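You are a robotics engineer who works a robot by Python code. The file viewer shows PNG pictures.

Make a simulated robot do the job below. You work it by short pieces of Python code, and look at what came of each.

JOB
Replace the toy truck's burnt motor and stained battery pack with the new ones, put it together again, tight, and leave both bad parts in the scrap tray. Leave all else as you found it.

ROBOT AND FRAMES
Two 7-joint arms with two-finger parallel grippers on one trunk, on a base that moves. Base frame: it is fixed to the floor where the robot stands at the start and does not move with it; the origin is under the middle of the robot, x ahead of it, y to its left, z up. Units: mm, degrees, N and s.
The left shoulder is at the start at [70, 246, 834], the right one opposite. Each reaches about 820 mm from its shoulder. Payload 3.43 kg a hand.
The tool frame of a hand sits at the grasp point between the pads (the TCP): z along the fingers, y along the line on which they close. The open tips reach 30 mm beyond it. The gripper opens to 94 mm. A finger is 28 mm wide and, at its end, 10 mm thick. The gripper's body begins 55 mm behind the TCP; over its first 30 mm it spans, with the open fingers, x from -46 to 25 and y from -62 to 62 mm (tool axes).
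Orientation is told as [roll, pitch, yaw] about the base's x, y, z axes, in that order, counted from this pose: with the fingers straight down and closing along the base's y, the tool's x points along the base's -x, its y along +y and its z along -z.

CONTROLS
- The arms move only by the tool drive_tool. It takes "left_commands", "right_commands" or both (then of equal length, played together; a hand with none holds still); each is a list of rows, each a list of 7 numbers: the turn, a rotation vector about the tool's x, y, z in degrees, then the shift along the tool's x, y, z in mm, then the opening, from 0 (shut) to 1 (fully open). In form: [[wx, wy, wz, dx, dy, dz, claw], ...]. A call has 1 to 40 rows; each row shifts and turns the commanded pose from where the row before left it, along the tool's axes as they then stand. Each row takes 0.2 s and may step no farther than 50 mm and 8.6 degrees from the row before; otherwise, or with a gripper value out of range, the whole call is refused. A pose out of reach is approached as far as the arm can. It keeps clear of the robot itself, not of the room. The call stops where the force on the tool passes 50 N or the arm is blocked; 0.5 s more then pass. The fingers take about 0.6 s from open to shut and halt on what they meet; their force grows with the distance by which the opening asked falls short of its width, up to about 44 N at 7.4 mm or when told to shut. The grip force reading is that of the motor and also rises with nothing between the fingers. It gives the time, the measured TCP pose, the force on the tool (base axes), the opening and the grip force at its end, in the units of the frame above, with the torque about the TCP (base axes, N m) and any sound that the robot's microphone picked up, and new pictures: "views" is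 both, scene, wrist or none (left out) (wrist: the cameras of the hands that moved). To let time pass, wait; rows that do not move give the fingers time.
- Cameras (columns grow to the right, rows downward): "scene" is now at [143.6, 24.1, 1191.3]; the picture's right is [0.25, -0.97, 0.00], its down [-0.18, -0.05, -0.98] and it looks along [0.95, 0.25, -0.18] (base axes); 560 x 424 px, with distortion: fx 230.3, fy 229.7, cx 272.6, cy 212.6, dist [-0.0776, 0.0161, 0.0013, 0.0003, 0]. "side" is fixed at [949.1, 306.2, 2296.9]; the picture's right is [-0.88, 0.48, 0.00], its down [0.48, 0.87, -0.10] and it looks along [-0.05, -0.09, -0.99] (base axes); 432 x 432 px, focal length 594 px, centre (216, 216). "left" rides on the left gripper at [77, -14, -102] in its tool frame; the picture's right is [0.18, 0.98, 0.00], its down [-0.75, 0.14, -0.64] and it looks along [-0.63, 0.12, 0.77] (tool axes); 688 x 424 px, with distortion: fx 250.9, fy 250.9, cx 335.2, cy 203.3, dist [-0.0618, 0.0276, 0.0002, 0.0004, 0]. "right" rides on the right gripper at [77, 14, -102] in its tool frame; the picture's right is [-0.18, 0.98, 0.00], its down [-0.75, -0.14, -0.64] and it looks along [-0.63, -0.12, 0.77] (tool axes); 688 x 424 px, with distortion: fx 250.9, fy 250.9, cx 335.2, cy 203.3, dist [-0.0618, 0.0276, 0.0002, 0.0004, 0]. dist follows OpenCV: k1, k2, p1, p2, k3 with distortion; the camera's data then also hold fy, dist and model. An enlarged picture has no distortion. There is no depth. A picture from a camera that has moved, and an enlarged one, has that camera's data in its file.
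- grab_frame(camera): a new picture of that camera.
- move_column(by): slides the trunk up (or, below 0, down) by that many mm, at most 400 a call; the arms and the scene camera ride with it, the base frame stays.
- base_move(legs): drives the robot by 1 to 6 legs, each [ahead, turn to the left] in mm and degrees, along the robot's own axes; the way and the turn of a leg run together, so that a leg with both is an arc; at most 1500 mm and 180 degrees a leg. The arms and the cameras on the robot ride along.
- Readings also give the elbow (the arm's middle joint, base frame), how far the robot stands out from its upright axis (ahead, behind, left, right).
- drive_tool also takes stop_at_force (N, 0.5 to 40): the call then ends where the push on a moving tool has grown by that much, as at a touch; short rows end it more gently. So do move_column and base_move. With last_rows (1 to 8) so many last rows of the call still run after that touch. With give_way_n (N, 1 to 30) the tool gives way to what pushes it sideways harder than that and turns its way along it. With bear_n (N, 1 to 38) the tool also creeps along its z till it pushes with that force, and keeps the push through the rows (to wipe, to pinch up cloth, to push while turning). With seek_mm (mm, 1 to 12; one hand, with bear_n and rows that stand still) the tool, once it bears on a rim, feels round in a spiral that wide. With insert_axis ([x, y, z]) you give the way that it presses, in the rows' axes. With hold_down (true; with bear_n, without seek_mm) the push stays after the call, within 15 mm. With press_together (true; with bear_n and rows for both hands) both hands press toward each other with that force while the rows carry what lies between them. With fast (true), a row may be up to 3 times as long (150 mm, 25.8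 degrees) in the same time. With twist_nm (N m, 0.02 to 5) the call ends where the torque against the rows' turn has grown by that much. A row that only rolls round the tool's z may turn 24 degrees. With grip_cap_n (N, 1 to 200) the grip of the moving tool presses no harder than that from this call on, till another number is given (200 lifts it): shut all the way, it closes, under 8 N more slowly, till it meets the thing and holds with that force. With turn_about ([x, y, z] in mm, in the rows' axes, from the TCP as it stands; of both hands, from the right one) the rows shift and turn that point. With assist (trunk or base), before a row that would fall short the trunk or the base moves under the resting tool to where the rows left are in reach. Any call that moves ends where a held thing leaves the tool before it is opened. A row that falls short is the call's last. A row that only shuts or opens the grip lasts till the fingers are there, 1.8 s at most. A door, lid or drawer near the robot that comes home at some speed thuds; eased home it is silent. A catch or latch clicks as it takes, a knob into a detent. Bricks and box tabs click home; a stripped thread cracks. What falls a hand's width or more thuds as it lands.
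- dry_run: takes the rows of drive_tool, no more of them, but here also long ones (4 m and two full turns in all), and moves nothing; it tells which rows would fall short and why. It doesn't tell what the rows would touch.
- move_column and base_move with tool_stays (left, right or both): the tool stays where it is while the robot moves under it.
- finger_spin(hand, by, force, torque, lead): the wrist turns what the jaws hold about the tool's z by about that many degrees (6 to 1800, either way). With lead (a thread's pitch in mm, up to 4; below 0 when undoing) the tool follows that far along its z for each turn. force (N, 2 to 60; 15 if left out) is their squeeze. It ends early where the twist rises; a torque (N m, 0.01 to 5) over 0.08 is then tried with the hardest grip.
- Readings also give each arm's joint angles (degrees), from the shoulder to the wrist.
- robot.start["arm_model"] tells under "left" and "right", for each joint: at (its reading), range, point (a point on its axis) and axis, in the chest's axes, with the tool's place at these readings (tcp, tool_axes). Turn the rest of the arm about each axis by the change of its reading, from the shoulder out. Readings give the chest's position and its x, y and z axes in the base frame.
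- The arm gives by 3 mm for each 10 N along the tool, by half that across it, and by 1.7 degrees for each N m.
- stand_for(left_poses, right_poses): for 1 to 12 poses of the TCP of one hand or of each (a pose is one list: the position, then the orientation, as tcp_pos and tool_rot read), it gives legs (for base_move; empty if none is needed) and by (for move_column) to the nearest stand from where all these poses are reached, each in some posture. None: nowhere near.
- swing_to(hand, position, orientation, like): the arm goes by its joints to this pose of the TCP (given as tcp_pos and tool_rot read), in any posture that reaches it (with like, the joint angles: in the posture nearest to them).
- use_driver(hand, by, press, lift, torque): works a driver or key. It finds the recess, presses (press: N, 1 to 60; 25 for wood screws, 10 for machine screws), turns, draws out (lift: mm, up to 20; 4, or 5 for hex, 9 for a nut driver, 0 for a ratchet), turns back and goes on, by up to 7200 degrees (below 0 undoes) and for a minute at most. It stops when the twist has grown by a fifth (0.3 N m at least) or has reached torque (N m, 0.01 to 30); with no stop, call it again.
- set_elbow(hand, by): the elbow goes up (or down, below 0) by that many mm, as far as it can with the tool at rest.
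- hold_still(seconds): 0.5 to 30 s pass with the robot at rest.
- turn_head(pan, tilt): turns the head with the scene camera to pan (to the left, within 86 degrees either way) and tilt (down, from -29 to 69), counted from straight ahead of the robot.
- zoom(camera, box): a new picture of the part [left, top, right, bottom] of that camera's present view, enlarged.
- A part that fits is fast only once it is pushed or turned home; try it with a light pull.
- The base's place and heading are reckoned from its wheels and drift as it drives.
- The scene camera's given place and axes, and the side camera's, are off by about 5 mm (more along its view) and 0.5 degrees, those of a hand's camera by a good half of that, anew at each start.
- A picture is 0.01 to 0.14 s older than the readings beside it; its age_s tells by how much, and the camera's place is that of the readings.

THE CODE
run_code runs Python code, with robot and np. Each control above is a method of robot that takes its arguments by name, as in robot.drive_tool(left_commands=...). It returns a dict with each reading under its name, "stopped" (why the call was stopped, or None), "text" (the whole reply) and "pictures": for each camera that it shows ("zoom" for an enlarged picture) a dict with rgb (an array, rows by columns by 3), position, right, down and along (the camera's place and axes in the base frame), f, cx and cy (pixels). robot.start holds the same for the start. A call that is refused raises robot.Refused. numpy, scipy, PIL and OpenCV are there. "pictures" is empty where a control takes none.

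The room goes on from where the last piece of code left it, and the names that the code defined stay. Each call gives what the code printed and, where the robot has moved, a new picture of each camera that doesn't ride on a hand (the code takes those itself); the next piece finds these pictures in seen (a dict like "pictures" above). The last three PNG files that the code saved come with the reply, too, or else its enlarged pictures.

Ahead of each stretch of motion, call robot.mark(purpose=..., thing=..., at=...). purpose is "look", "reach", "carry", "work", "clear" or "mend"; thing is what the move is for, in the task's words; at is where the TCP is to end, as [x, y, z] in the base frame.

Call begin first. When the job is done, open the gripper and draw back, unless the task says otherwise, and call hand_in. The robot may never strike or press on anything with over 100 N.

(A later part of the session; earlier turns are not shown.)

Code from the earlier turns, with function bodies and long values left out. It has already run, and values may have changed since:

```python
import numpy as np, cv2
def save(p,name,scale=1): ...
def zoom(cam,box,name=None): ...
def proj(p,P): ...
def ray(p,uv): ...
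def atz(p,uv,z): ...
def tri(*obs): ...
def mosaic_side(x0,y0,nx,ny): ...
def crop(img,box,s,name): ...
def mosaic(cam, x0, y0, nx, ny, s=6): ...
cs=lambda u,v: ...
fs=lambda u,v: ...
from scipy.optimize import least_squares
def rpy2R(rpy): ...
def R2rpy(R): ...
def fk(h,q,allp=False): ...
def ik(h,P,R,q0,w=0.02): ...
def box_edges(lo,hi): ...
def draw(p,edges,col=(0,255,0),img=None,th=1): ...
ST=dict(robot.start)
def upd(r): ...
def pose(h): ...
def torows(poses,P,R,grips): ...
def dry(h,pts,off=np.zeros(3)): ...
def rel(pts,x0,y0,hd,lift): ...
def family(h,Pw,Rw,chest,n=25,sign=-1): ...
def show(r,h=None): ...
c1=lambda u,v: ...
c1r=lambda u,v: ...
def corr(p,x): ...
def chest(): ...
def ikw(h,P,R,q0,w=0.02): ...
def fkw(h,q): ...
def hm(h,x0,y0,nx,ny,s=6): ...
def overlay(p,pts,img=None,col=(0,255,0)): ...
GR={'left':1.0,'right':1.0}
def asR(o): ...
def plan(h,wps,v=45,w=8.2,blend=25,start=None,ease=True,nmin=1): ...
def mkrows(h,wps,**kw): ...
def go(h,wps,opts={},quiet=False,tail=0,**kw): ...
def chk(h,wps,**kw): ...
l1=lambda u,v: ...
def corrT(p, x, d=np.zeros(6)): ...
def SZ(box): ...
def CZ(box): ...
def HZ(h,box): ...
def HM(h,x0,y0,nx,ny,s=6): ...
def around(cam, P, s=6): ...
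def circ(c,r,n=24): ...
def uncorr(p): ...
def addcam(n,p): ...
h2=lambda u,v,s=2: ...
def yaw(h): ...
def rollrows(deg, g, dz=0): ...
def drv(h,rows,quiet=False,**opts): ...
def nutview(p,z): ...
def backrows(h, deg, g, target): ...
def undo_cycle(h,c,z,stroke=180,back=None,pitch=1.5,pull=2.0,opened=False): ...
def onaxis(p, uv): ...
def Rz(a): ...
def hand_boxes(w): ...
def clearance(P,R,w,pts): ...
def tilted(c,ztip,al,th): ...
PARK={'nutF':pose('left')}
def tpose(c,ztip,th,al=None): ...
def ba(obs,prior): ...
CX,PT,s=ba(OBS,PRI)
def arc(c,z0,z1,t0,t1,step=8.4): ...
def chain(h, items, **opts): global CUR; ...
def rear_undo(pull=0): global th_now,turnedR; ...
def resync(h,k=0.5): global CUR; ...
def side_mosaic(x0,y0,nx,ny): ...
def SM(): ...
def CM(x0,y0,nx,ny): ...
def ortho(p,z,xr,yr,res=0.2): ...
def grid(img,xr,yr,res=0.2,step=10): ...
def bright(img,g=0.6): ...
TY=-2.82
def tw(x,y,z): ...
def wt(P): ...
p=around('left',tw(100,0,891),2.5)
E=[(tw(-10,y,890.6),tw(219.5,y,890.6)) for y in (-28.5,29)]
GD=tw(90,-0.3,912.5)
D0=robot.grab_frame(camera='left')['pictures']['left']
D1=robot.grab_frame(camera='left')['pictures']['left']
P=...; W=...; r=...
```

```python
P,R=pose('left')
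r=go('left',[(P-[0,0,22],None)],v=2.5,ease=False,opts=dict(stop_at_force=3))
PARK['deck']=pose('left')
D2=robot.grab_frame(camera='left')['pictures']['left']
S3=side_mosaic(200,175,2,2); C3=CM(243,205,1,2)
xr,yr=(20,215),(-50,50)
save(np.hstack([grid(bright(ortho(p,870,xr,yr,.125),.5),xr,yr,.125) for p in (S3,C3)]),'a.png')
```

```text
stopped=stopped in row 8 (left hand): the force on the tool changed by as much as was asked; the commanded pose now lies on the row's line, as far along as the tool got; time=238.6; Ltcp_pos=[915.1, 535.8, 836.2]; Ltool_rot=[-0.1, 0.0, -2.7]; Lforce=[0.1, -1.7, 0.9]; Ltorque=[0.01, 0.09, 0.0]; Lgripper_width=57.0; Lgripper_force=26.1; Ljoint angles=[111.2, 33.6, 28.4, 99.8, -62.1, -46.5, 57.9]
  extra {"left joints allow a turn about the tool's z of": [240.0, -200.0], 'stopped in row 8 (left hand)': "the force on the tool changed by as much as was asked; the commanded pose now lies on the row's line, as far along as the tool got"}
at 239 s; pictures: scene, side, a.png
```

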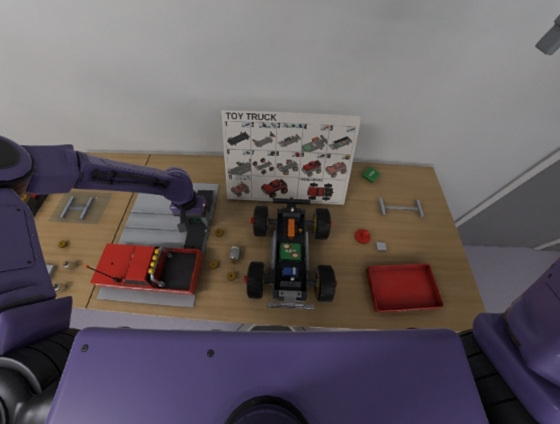

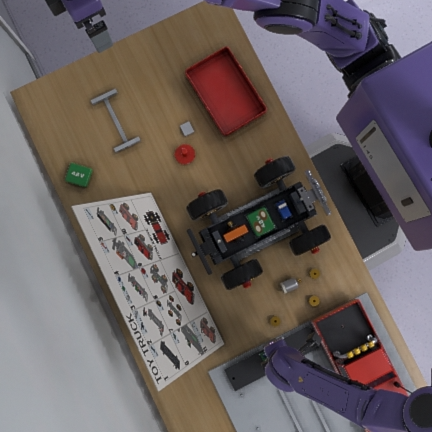

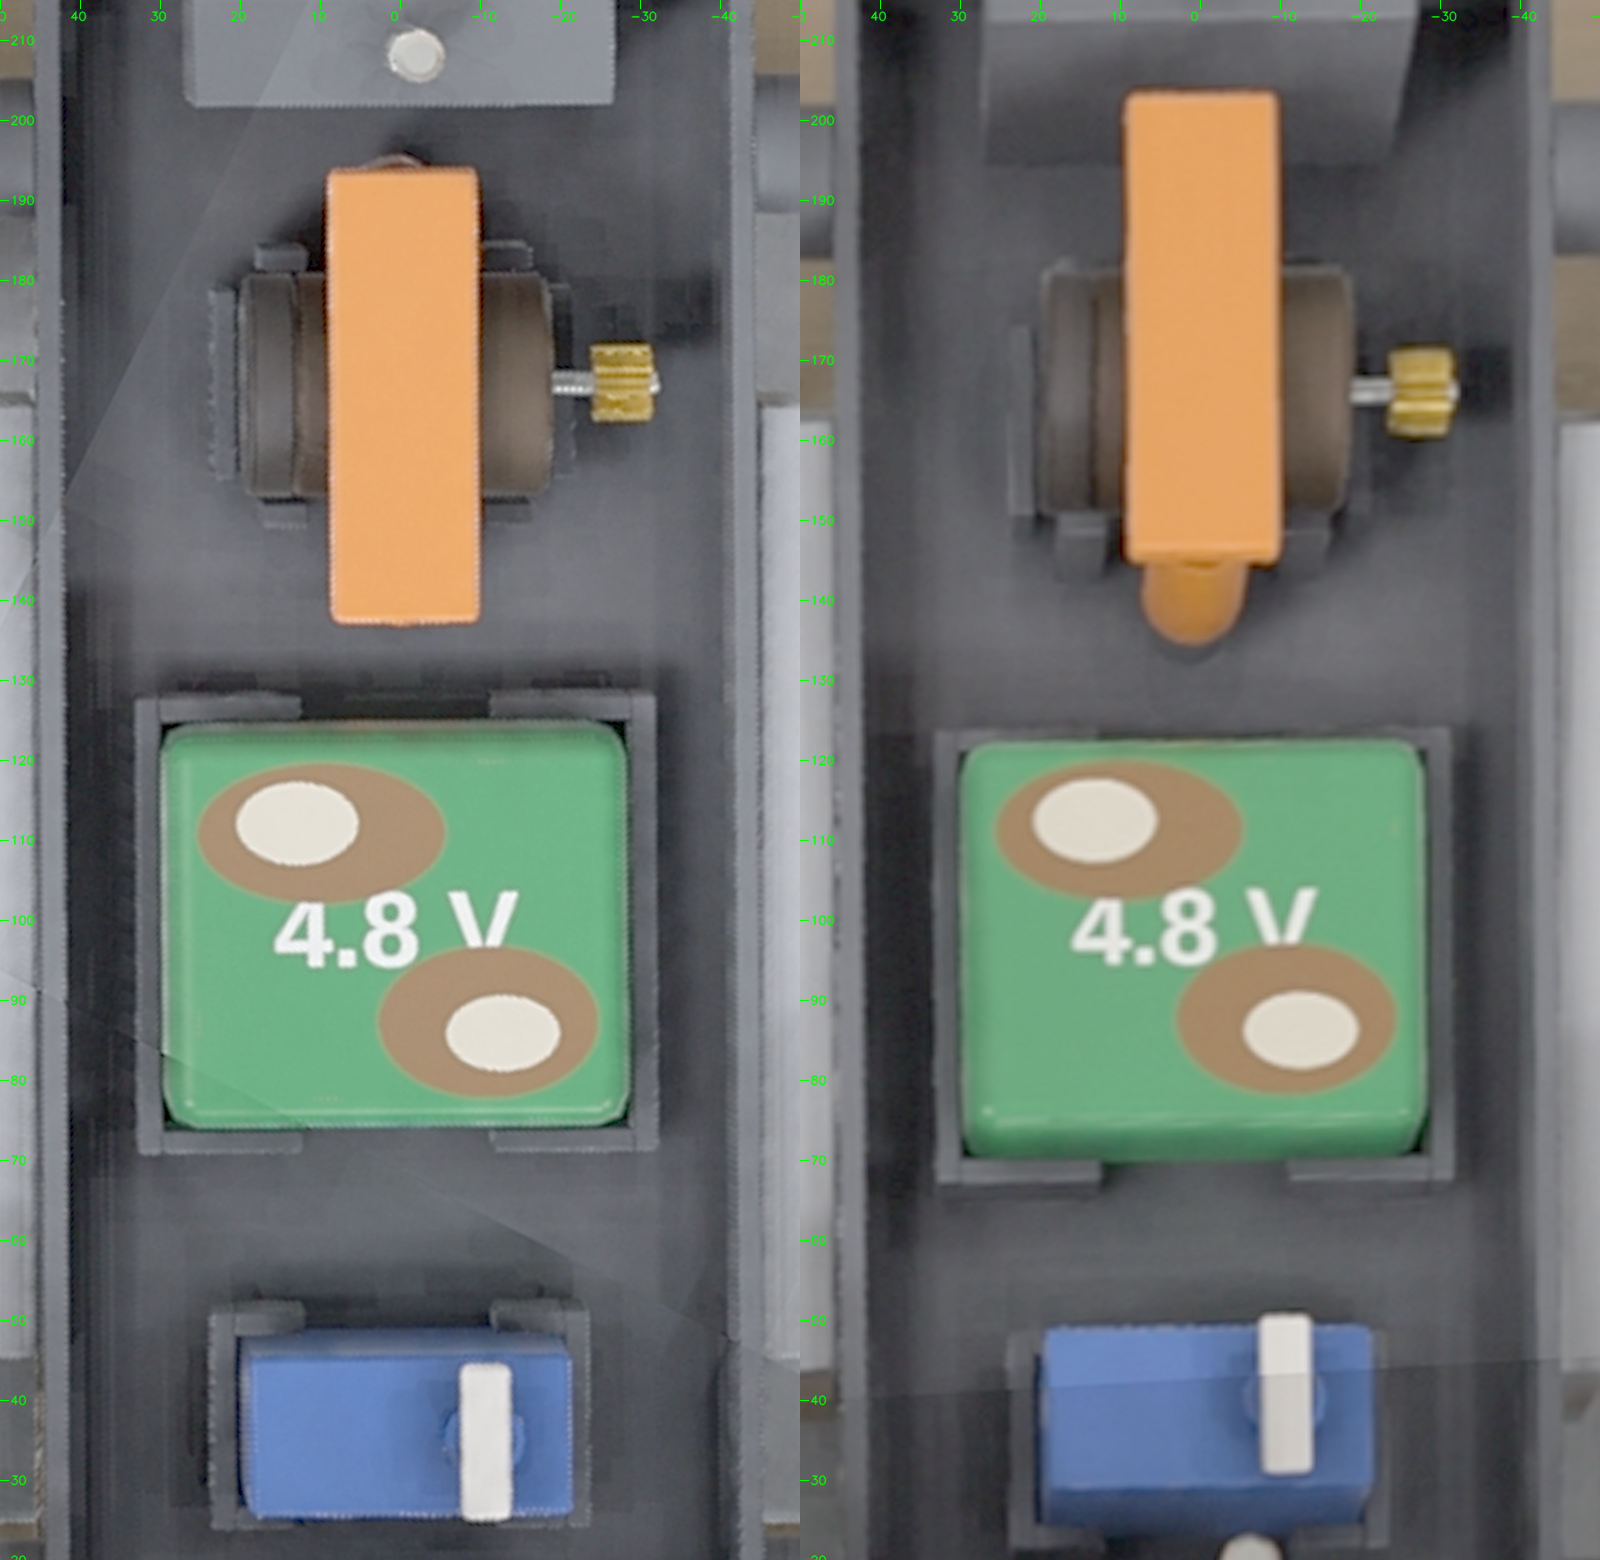

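```python
P,R=pose('left')
robot.mark(purpose='clear',thing='deck',at=[float(x) for x in P+[0,0,60]])
r=drv('left',[[0,0,0,0,0,0,68/94]],quiet=True)
GC=tw(166.7,0.2,912.8)
robot.mark(purpose='reach',thing='motor clamp',at=[float(x) for x in GC])
W=[(P+[0,0,50],None,68,25),([880,420,985],TY,50),(GC+[0,45,62],TY,30),(GC+[0,0,40],TY,30,25),(GC+[0,0,22],TY,30,15)]
r=go('left',W,blend=35)
p=around('left',tw(166.7,0,880),4); L12=p
def rect(x0,x1,y0,y1,z): 
    c=[tw(x0,y0,z),tw(x1,y0,z),tw(x1,y1,z),tw(x0,y1,z)]; return list(zip(c,c[1:]+c[:1]))
save(draw(dict(p,rgb=bright(p['rgb'])),rect(138.5,195.3,-9.1,9.6,885.3)),'a.png',2)
```

```text
stopped=None; time=242.4; Ltcp_pos=[862.3, 229.0, 935.9]; Ltool_rot=[0.0, -0.1, -2.6]; Lforce=[0.1, -0.1, 0.2]; Ltorque=[0.0, -0.01, -0.02]; Lgripper_width=30.0; Lgripper_force=0.0; Ljoint angles=[118.6, -7.0, 48.0, 92.2, -38.2, -57.8, 86.7]
  extra {"left joints allow a turn about the tool's z of": [290.0, -70.0]}
at 242 s; pictures: scene, side, a.png
```

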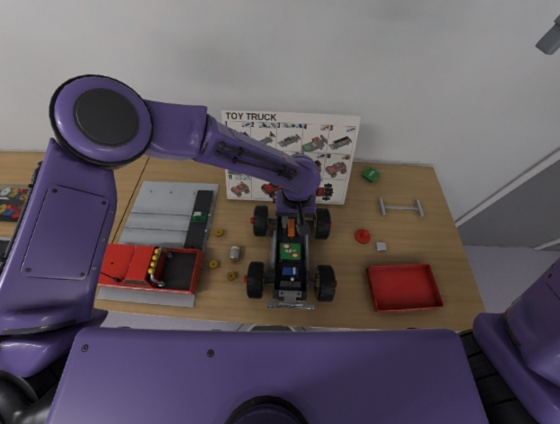

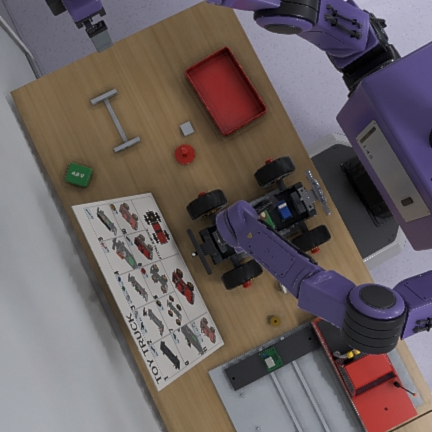

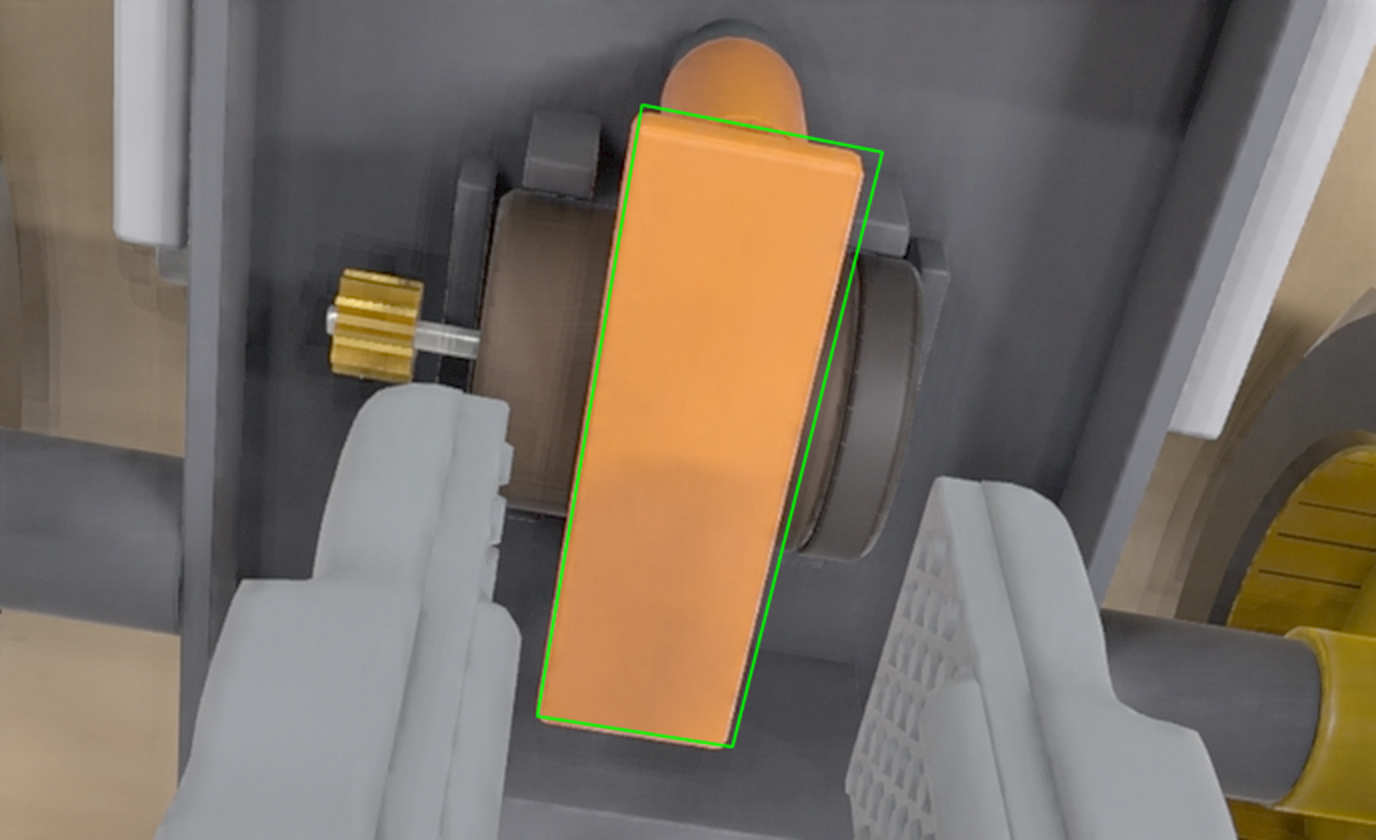

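```python
cs4=[wt(atz(L12,h2(*uv),885.3)) for uv in [(631,126),(862,173),(540,722),(728,748)]]; print(np.array(cs4))
cc=np.mean(cs4,0); print(cc)
GC=tw(cc[0]-0.3,cc[1],912.8)
P,R=pose('left')
r=go('left',[(GC+[0,0,9],TY,24,7),(GC-[0,0,7],TY,24,2)],blend=1,ease=False,opts=dict(stop_at_force=3))
p=around('left',tw(166.7,0,880),4); L13=p
save(dict(p,rgb=bright(p['rgb'])),'a.png',2)
```

```text
[[140.2  -9.6 885.3]
 [140.4   8.5 885.3]
 [195.9  -8.7 885.3]
 [195.6   9.3 885.3]]
[168.   -0.1 885.3]
stopped=stopped in row 9 (left hand): the force on the tool changed by as much as was asked; the commanded pose now lies on the row's line, as far along as the tool got; time=244.9; Ltcp_pos=[861.7, 228.5, 911.0]; Ltool_rot=[0.0, -0.1, -2.6]; Lforce=[-0.3, 0.4, -0.3]; Ltorque=[0.02, 0.0, -0.03]; Lgripper_width=23.9; Lgripper_force=0.0; Ljoint angles=[116.1, -9.0, 45.8, 90.8, -39.9, -54.8, 86.2]
  extra {"left joints allow a turn about the tool's z of": [280.0, -60.0], 'stopped in row 9 (left hand)': "the force on the tool changed by as much as was asked; the commanded pose now lies on the row's line, as far along as the tool got"}
at 245 s; pictures: scene, side, a.png
```

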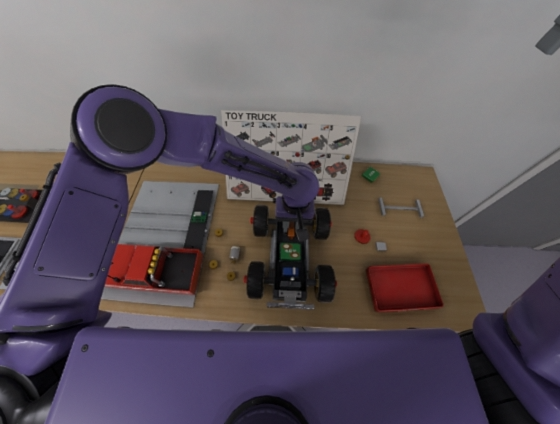

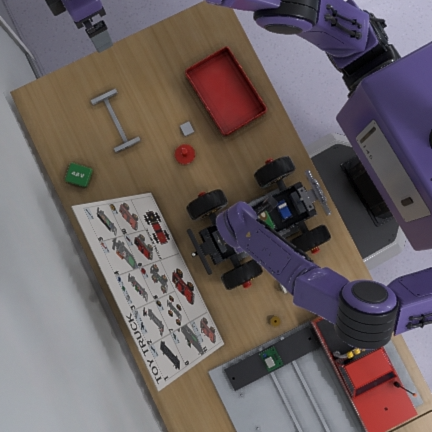

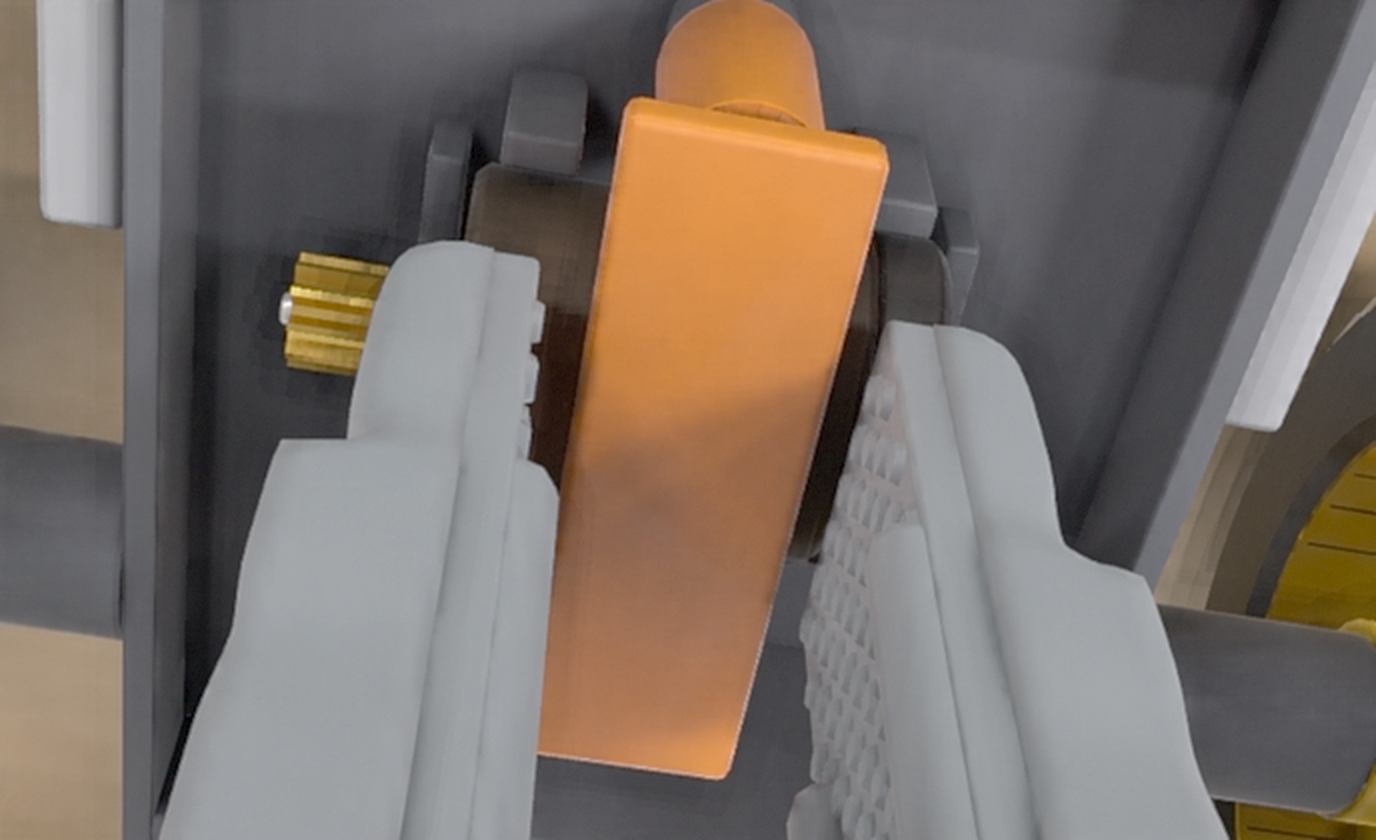

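```python
def pnp_plane(p,uvs,pts,init):
    # pose (x,y,z,yaw) of a level part from pixel positions of its known points
    def f(v): return (proj(p,v[:3]+np.array(pts)@Rz(v[3]).T)-np.array(uvs)).ravel()
    s=least_squares(f,init); return s.x,np.abs(s.fun).max()
print(pnp_plane(L13,[h2(621,118),h2(888,167),h2(727,781)],[[-28,-9,0],[-28,9,0],[28,9,0]],[862,228,885,TY]))
print(pnp_plane(L12,[h2(631,126),h2(862,173),h2(728,748),h2(540,722)],[[-28,-9,0],[-28,9,0],[28,9,0],[28,-9,0]],[862,228,885,TY]))
r=drv('left',[[0,0,0,0,0,0.5,22/94],[0,0,0,0,0,0,0]]+[[0,0,0,0,0,0,0]]*2)
GRIP_clamp=pose('left'); K0=around('left',tw(150,0,875),3)
robot.mark(purpose='work',thing='motor clamp',at=[861.7,228.5,935])
r=drv('left',[[0,0,0,0,0,-0.7,0]]*4+[[0,0,0,0,0,0,0]]*3)
K1=around('left',tw(150,0,875),3)
save(bright(np.vstack([K0['rgb'],K1['rgb']])),'a.png',1.5)
```

```text
(array([863.5, 228.3, 885.8,  -2.1]), np.float64(0.9732688599256676))
(array([863.5, 228.5, 884.1,  -2. ]), np.float64(1.612276682352956))
stopped=None; time=246.1; Ltcp_pos=[861.9, 228.8, 911.0]; Ltool_rot=[0.0, -0.1, -2.8]; Lforce=[-0.5, -0.4, 3.8]; Ltorque=[0.05, 0.02, 0.04]; Lgripper_width=16.7; Lgripper_force=43.7; Ljoint angles=[116.1, -9.0, 45.7, 90.8, -40.0, -54.8, 86.0]
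  extra {'left_mean force': [-0.15, 0.23, 3.17], 'right_mean force': [-0.11, 0.3, -0.23], "left joints allow a turn about the tool's z of": [280.0, -60.0]}
stopped=None; time=247.8; Ltcp_pos=[860.9, 228.2, 913.5]; Ltool_rot=[0.0, -0.1, -2.8]; Lforce=[0.1, -0.6, 0.3]; Ltorque=[-0.01, -0.03, 0.0]; Lgripper_width=16.7; Lgripper_force=44.3; Ljoint angles=[116.4, -8.9, 45.8, 91.1, -39.8, -54.8, 86.0]
  extra {'left_mean force': [-0.06, 0.12, 0.06], 'right_mean force': [-0.06, -0.15, -0.19], "left joints allow a turn about the tool's z of": [280.0, -60.0], 'heard': 'pop'}
at 248 s; pictures: scene, side, a.png
```

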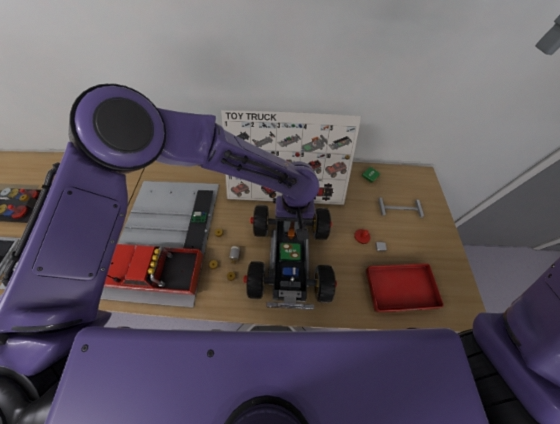

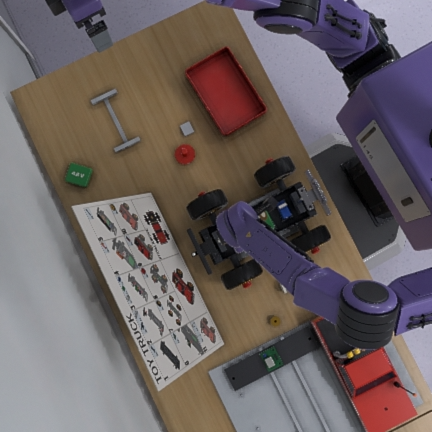

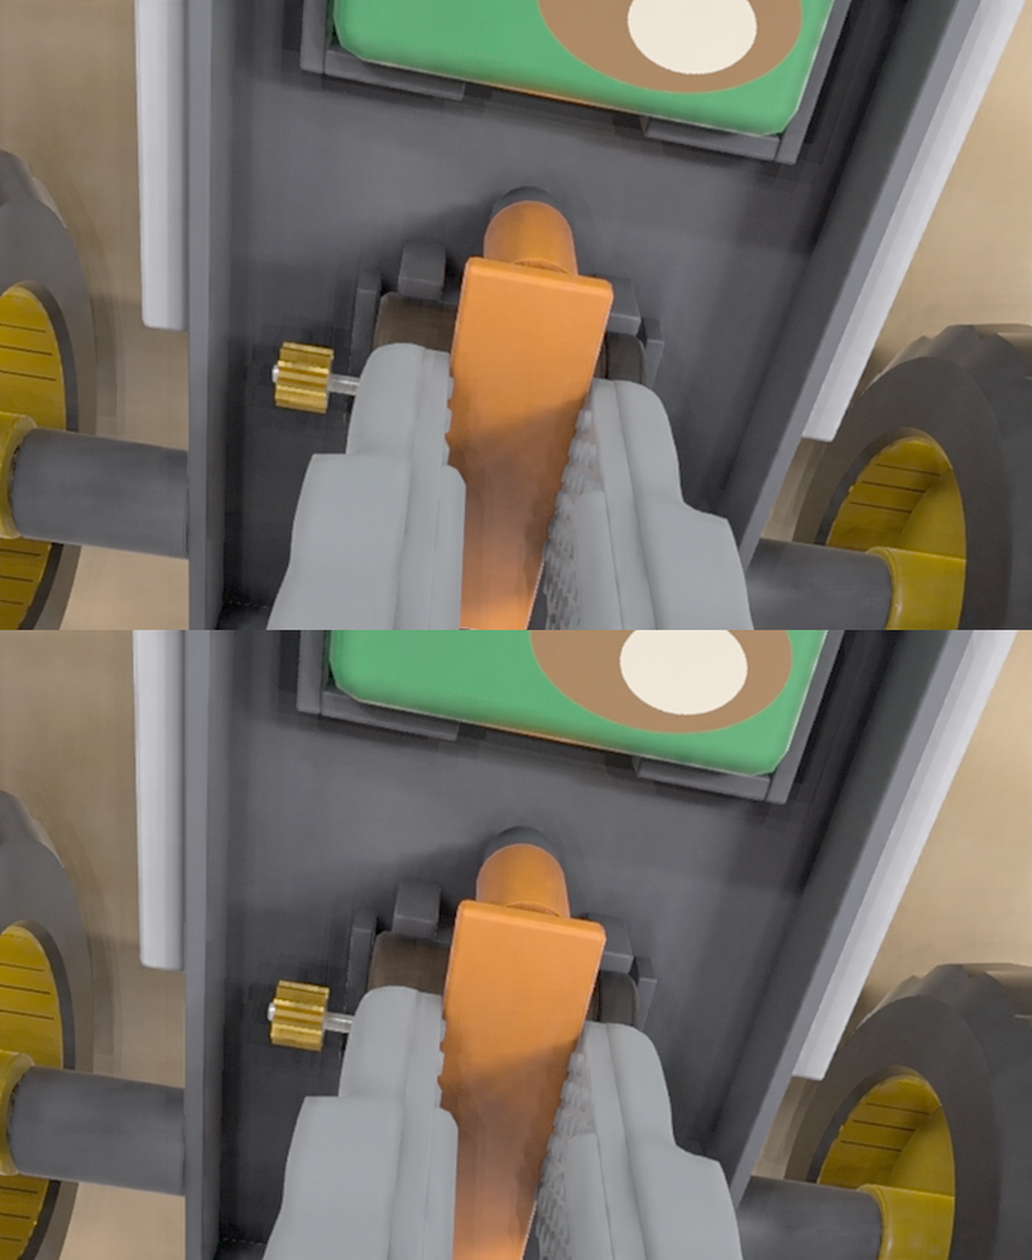

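```python
robot.mark(purpose='carry',thing='motor clamp',at=[880,600,990])
r=drv('left',[[0,0,0,0,0,-4,0]]*6,stop_at_force=6)
K2=around('left',tw(152,0,875),3); K2pose=pose('left'); K2full=robot.grab_frame(camera='left')['pictures']['left']
save(bright(K2['rgb']),'a.png',2)
if not r['stopped']:
    P,R=pose('left')
    r=go('left',[(P+[0,0,45],None,0,28),([875,400,992],TY),([880,600,990],TY)],blend=35)
    S4=side_mosaic(200,175,2,2); C4=CM(243,205,1,2)
    xr,yr=(120,215),(-50,50)
    save(np.hstack([grid(bright(ortho(p,870,xr,yr,.125),.5),xr,yr,.125) for p in (S4,C4)]),'b.png')
```

```text
stopped=None; time=249.5; Ltcp_pos=[863.0, 228.1, 937.9]; Ltool_rot=[0.0, -0.1, -2.8]; Lforce=[-0.1, -0.2, 0.1]; Ltorque=[0.0, 0.01, 0.01]; Lgripper_width=16.7; Lgripper_force=44.2; Ljoint angles=[119.3, -7.6, 47.3, 92.1, -37.2, -57.1, 85.6]
  extra {"left joints allow a turn about the tool's z of": [290.0, -70.0]}
stopped=None; time=252.2; Ltcp_pos=[877.7, 600.4, 990.5]; Ltool_rot=[0.0, 0.0, -2.8]; Lforce=[-0.1, 0.0, -0.4]; Ltorque=[0.0, -0.02, -0.03]; Lgripper_width=16.7; Lgripper_force=43.9; Ljoint angles=[144.9, 52.7, 19.0, 116.9, -51.1, -68.8, 54.5]
  extra {"left joints allow a turn about the tool's z of": [240.0, -200.0]}
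at 252 s; pictures: scene, side, a.png, b.png
```

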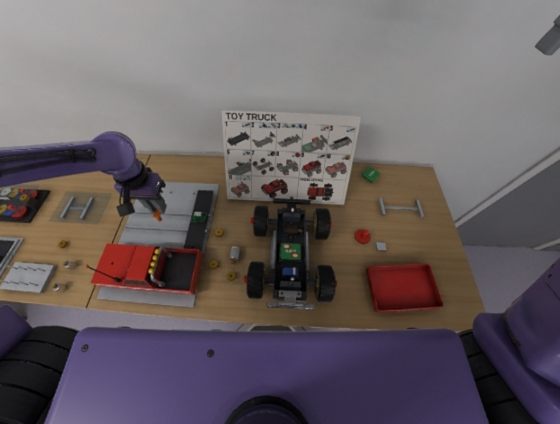

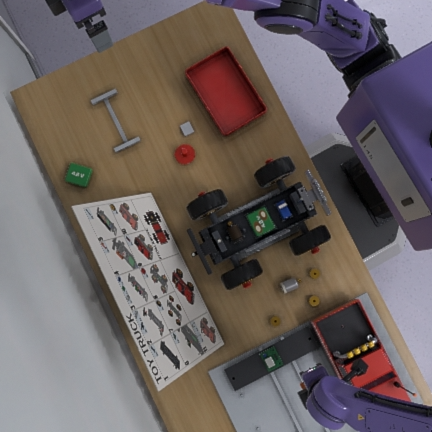

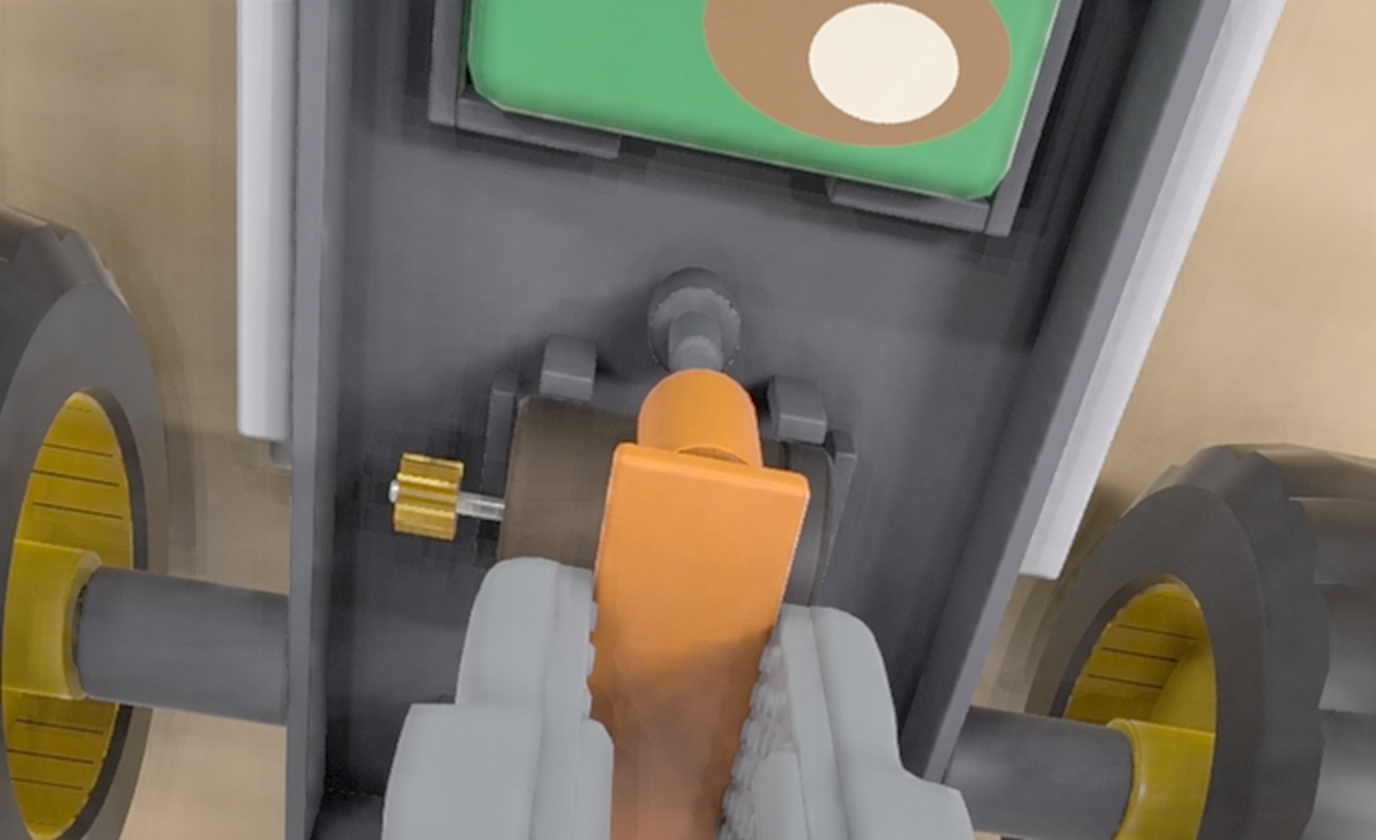

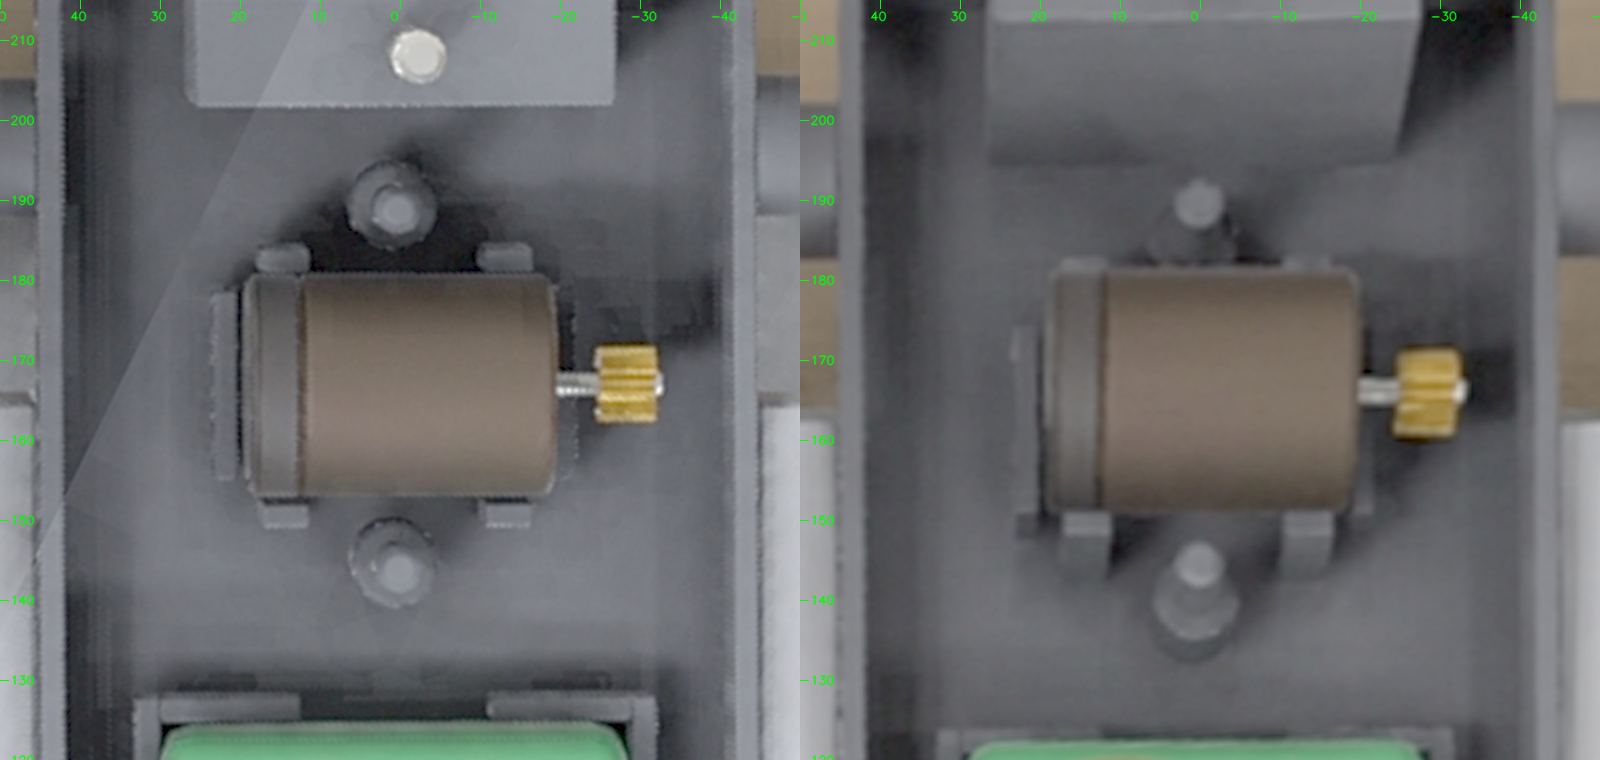

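```python
q0=np.array(ST['right_joint angles'])
tgtP=np.array([845,200,1030.])
q1,e=ikw('right',tgtP,rpy2R([0,0,115]),[90,25,75,105,-65,-95,0]); print(q1,e)
for t in np.linspace(0,1,7):
    P,R,pts=fkw('right',q0+(q1-q0)*t); print(P,R[:,2],pts[3],pts[5])
```

```text
[ 100.1   39.5   81.1  118.4  -52.8 -101.5   -5.2] 0.0029733721286934432
[ 930.5 -173.7 1381.7] [ 0.  0. -1.] [ 661.8   -9.5 1455. ] [ 930.4 -173.8 1571.7]
[ 945.3 -137.  1228.2] [-0.4  0.1 -0.9] [ 698.2  -27.6 1422.8] [1011.8 -146.6 1406. ]
[ 924.5  -76.5 1108.1] [-0.6 -0.  -0.8] [ 725.5  -44.6 1387.3] [1035.9  -71.2 1261.9]
[ 890.    -6.4 1029.6] [-0.6 -0.2 -0.7] [ 743.8  -61.5 1350.8] [1013.1   26.8 1170.5]
[860.1  66.5 991. ] [-0.5 -0.3 -0.8] [ 753.5  -79.4 1315.1] [ 963.   118.2 1142.2]
[844.9 138.2 990.7] [-0.3 -0.2 -0.9] [ 755.   -98.9 1281.4] [ 903.9  179.4 1166.6]
[ 845.  200. 1030.] [ 0. -0. -1.] [ 748.7 -120.2 1250.6] [ 845.1  200.  1220. ]
at 252 s; pictures: none, as the robot has not moved
```

```python
GM=tw(167,0,904.3)
robot.mark(purpose='reach',thing='burnt motor',at=[float(x) for x in GM])
r=show(robot.swing_to(hand='right',position=[845,200,1030],orientation=[0,0,115],like=[float(v) for v in q1]),'right')
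CX['Rr']=np.zeros(6)
R1=hm('right',220,5,2,4)
KP={'spotA':tw(112.0,12.9,870.5),'spotB':tw(85.9,-12.7,870.5),'pinF':tw(144.2,0.2,871.5),'pinR':tw(188.9,0.3,871.5),'shaft':tw(167,-32.6,867.7),'studR':tw(209.7,0,925),'studF':tw(0,0,950)}
print(R1['rgb'].shape)
save(overlay(R1,{**KP,'spare':PT['spare']},bright(R1['rgb'])),'a.png')
```

```text
stopped=None; time=255.5; Rtcp_pos=[843.9, 199.4, 1030.3]; Rtool_rot=[-0.3, 0.1, 115.0]; Rforce=[-0.3, -0.3, 0.4]; Rtorque=[-0.02, -0.01, -0.01]; Rgripper_width=93.8; Rgripper_force=0.0; Rjoint angles=[104.9, 39.1, 76.6, 118.6, -52.4, -97.2, -7.6]
(1518, 1292, 3)
at 255 s; pictures: scene, side, a.png
```

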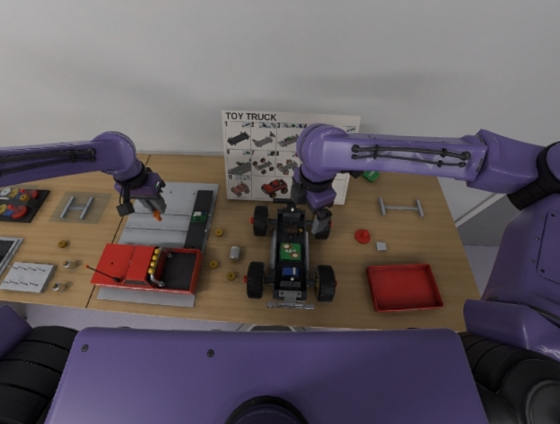

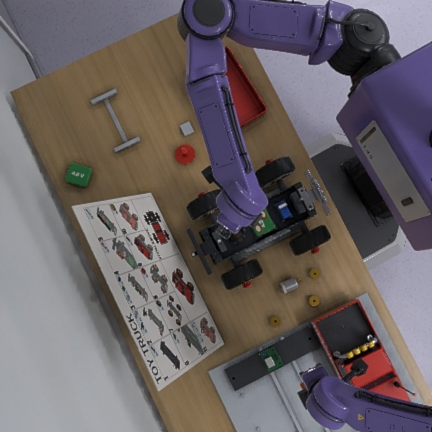

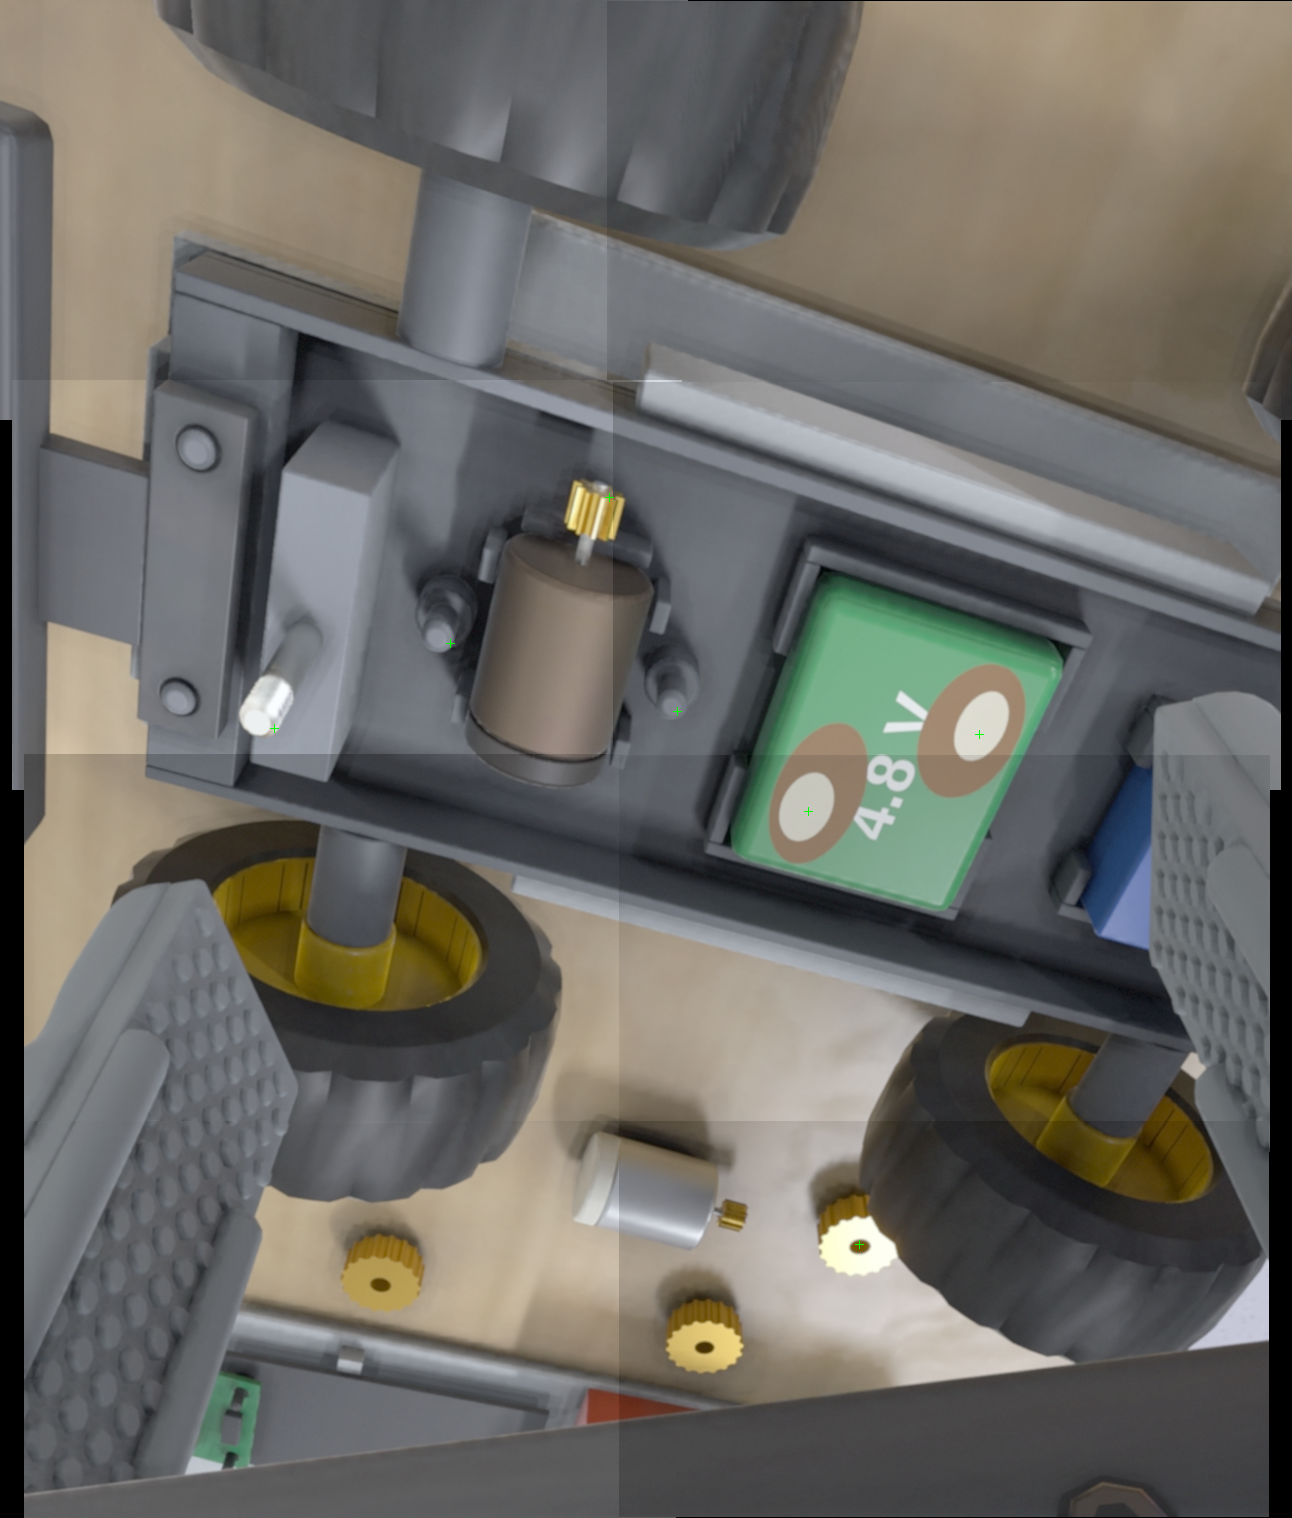

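```python
r=go('right',[(GM+[0,-3,60],TY+174,52),(GM+[0,0,24],TY+180,50,20)],blend=20)
R2=hm('right',240,20,2,3)
save(overlay(R2,KP,bright(R2['rgb'])),'a.png')
```

```text
stopped=None; time=257.9; Rtcp_pos=[861.5, 227.7, 928.8]; Rtool_rot=[0.2, -0.3, 177.0]; Rforce=[0.2, -0.9, -0.7]; Rtorque=[0.02, -0.02, -0.02]; Rgripper_width=50.1; Rgripper_force=0.0; Rjoint angles=[83.7, 32.2, 81.1, 108.9, -69.7, -96.4, -69.7]
  extra {"right joints allow a turn about the tool's z of": [300.0, -110.0]}
at 258 s; pictures: scene, side, a.png
```

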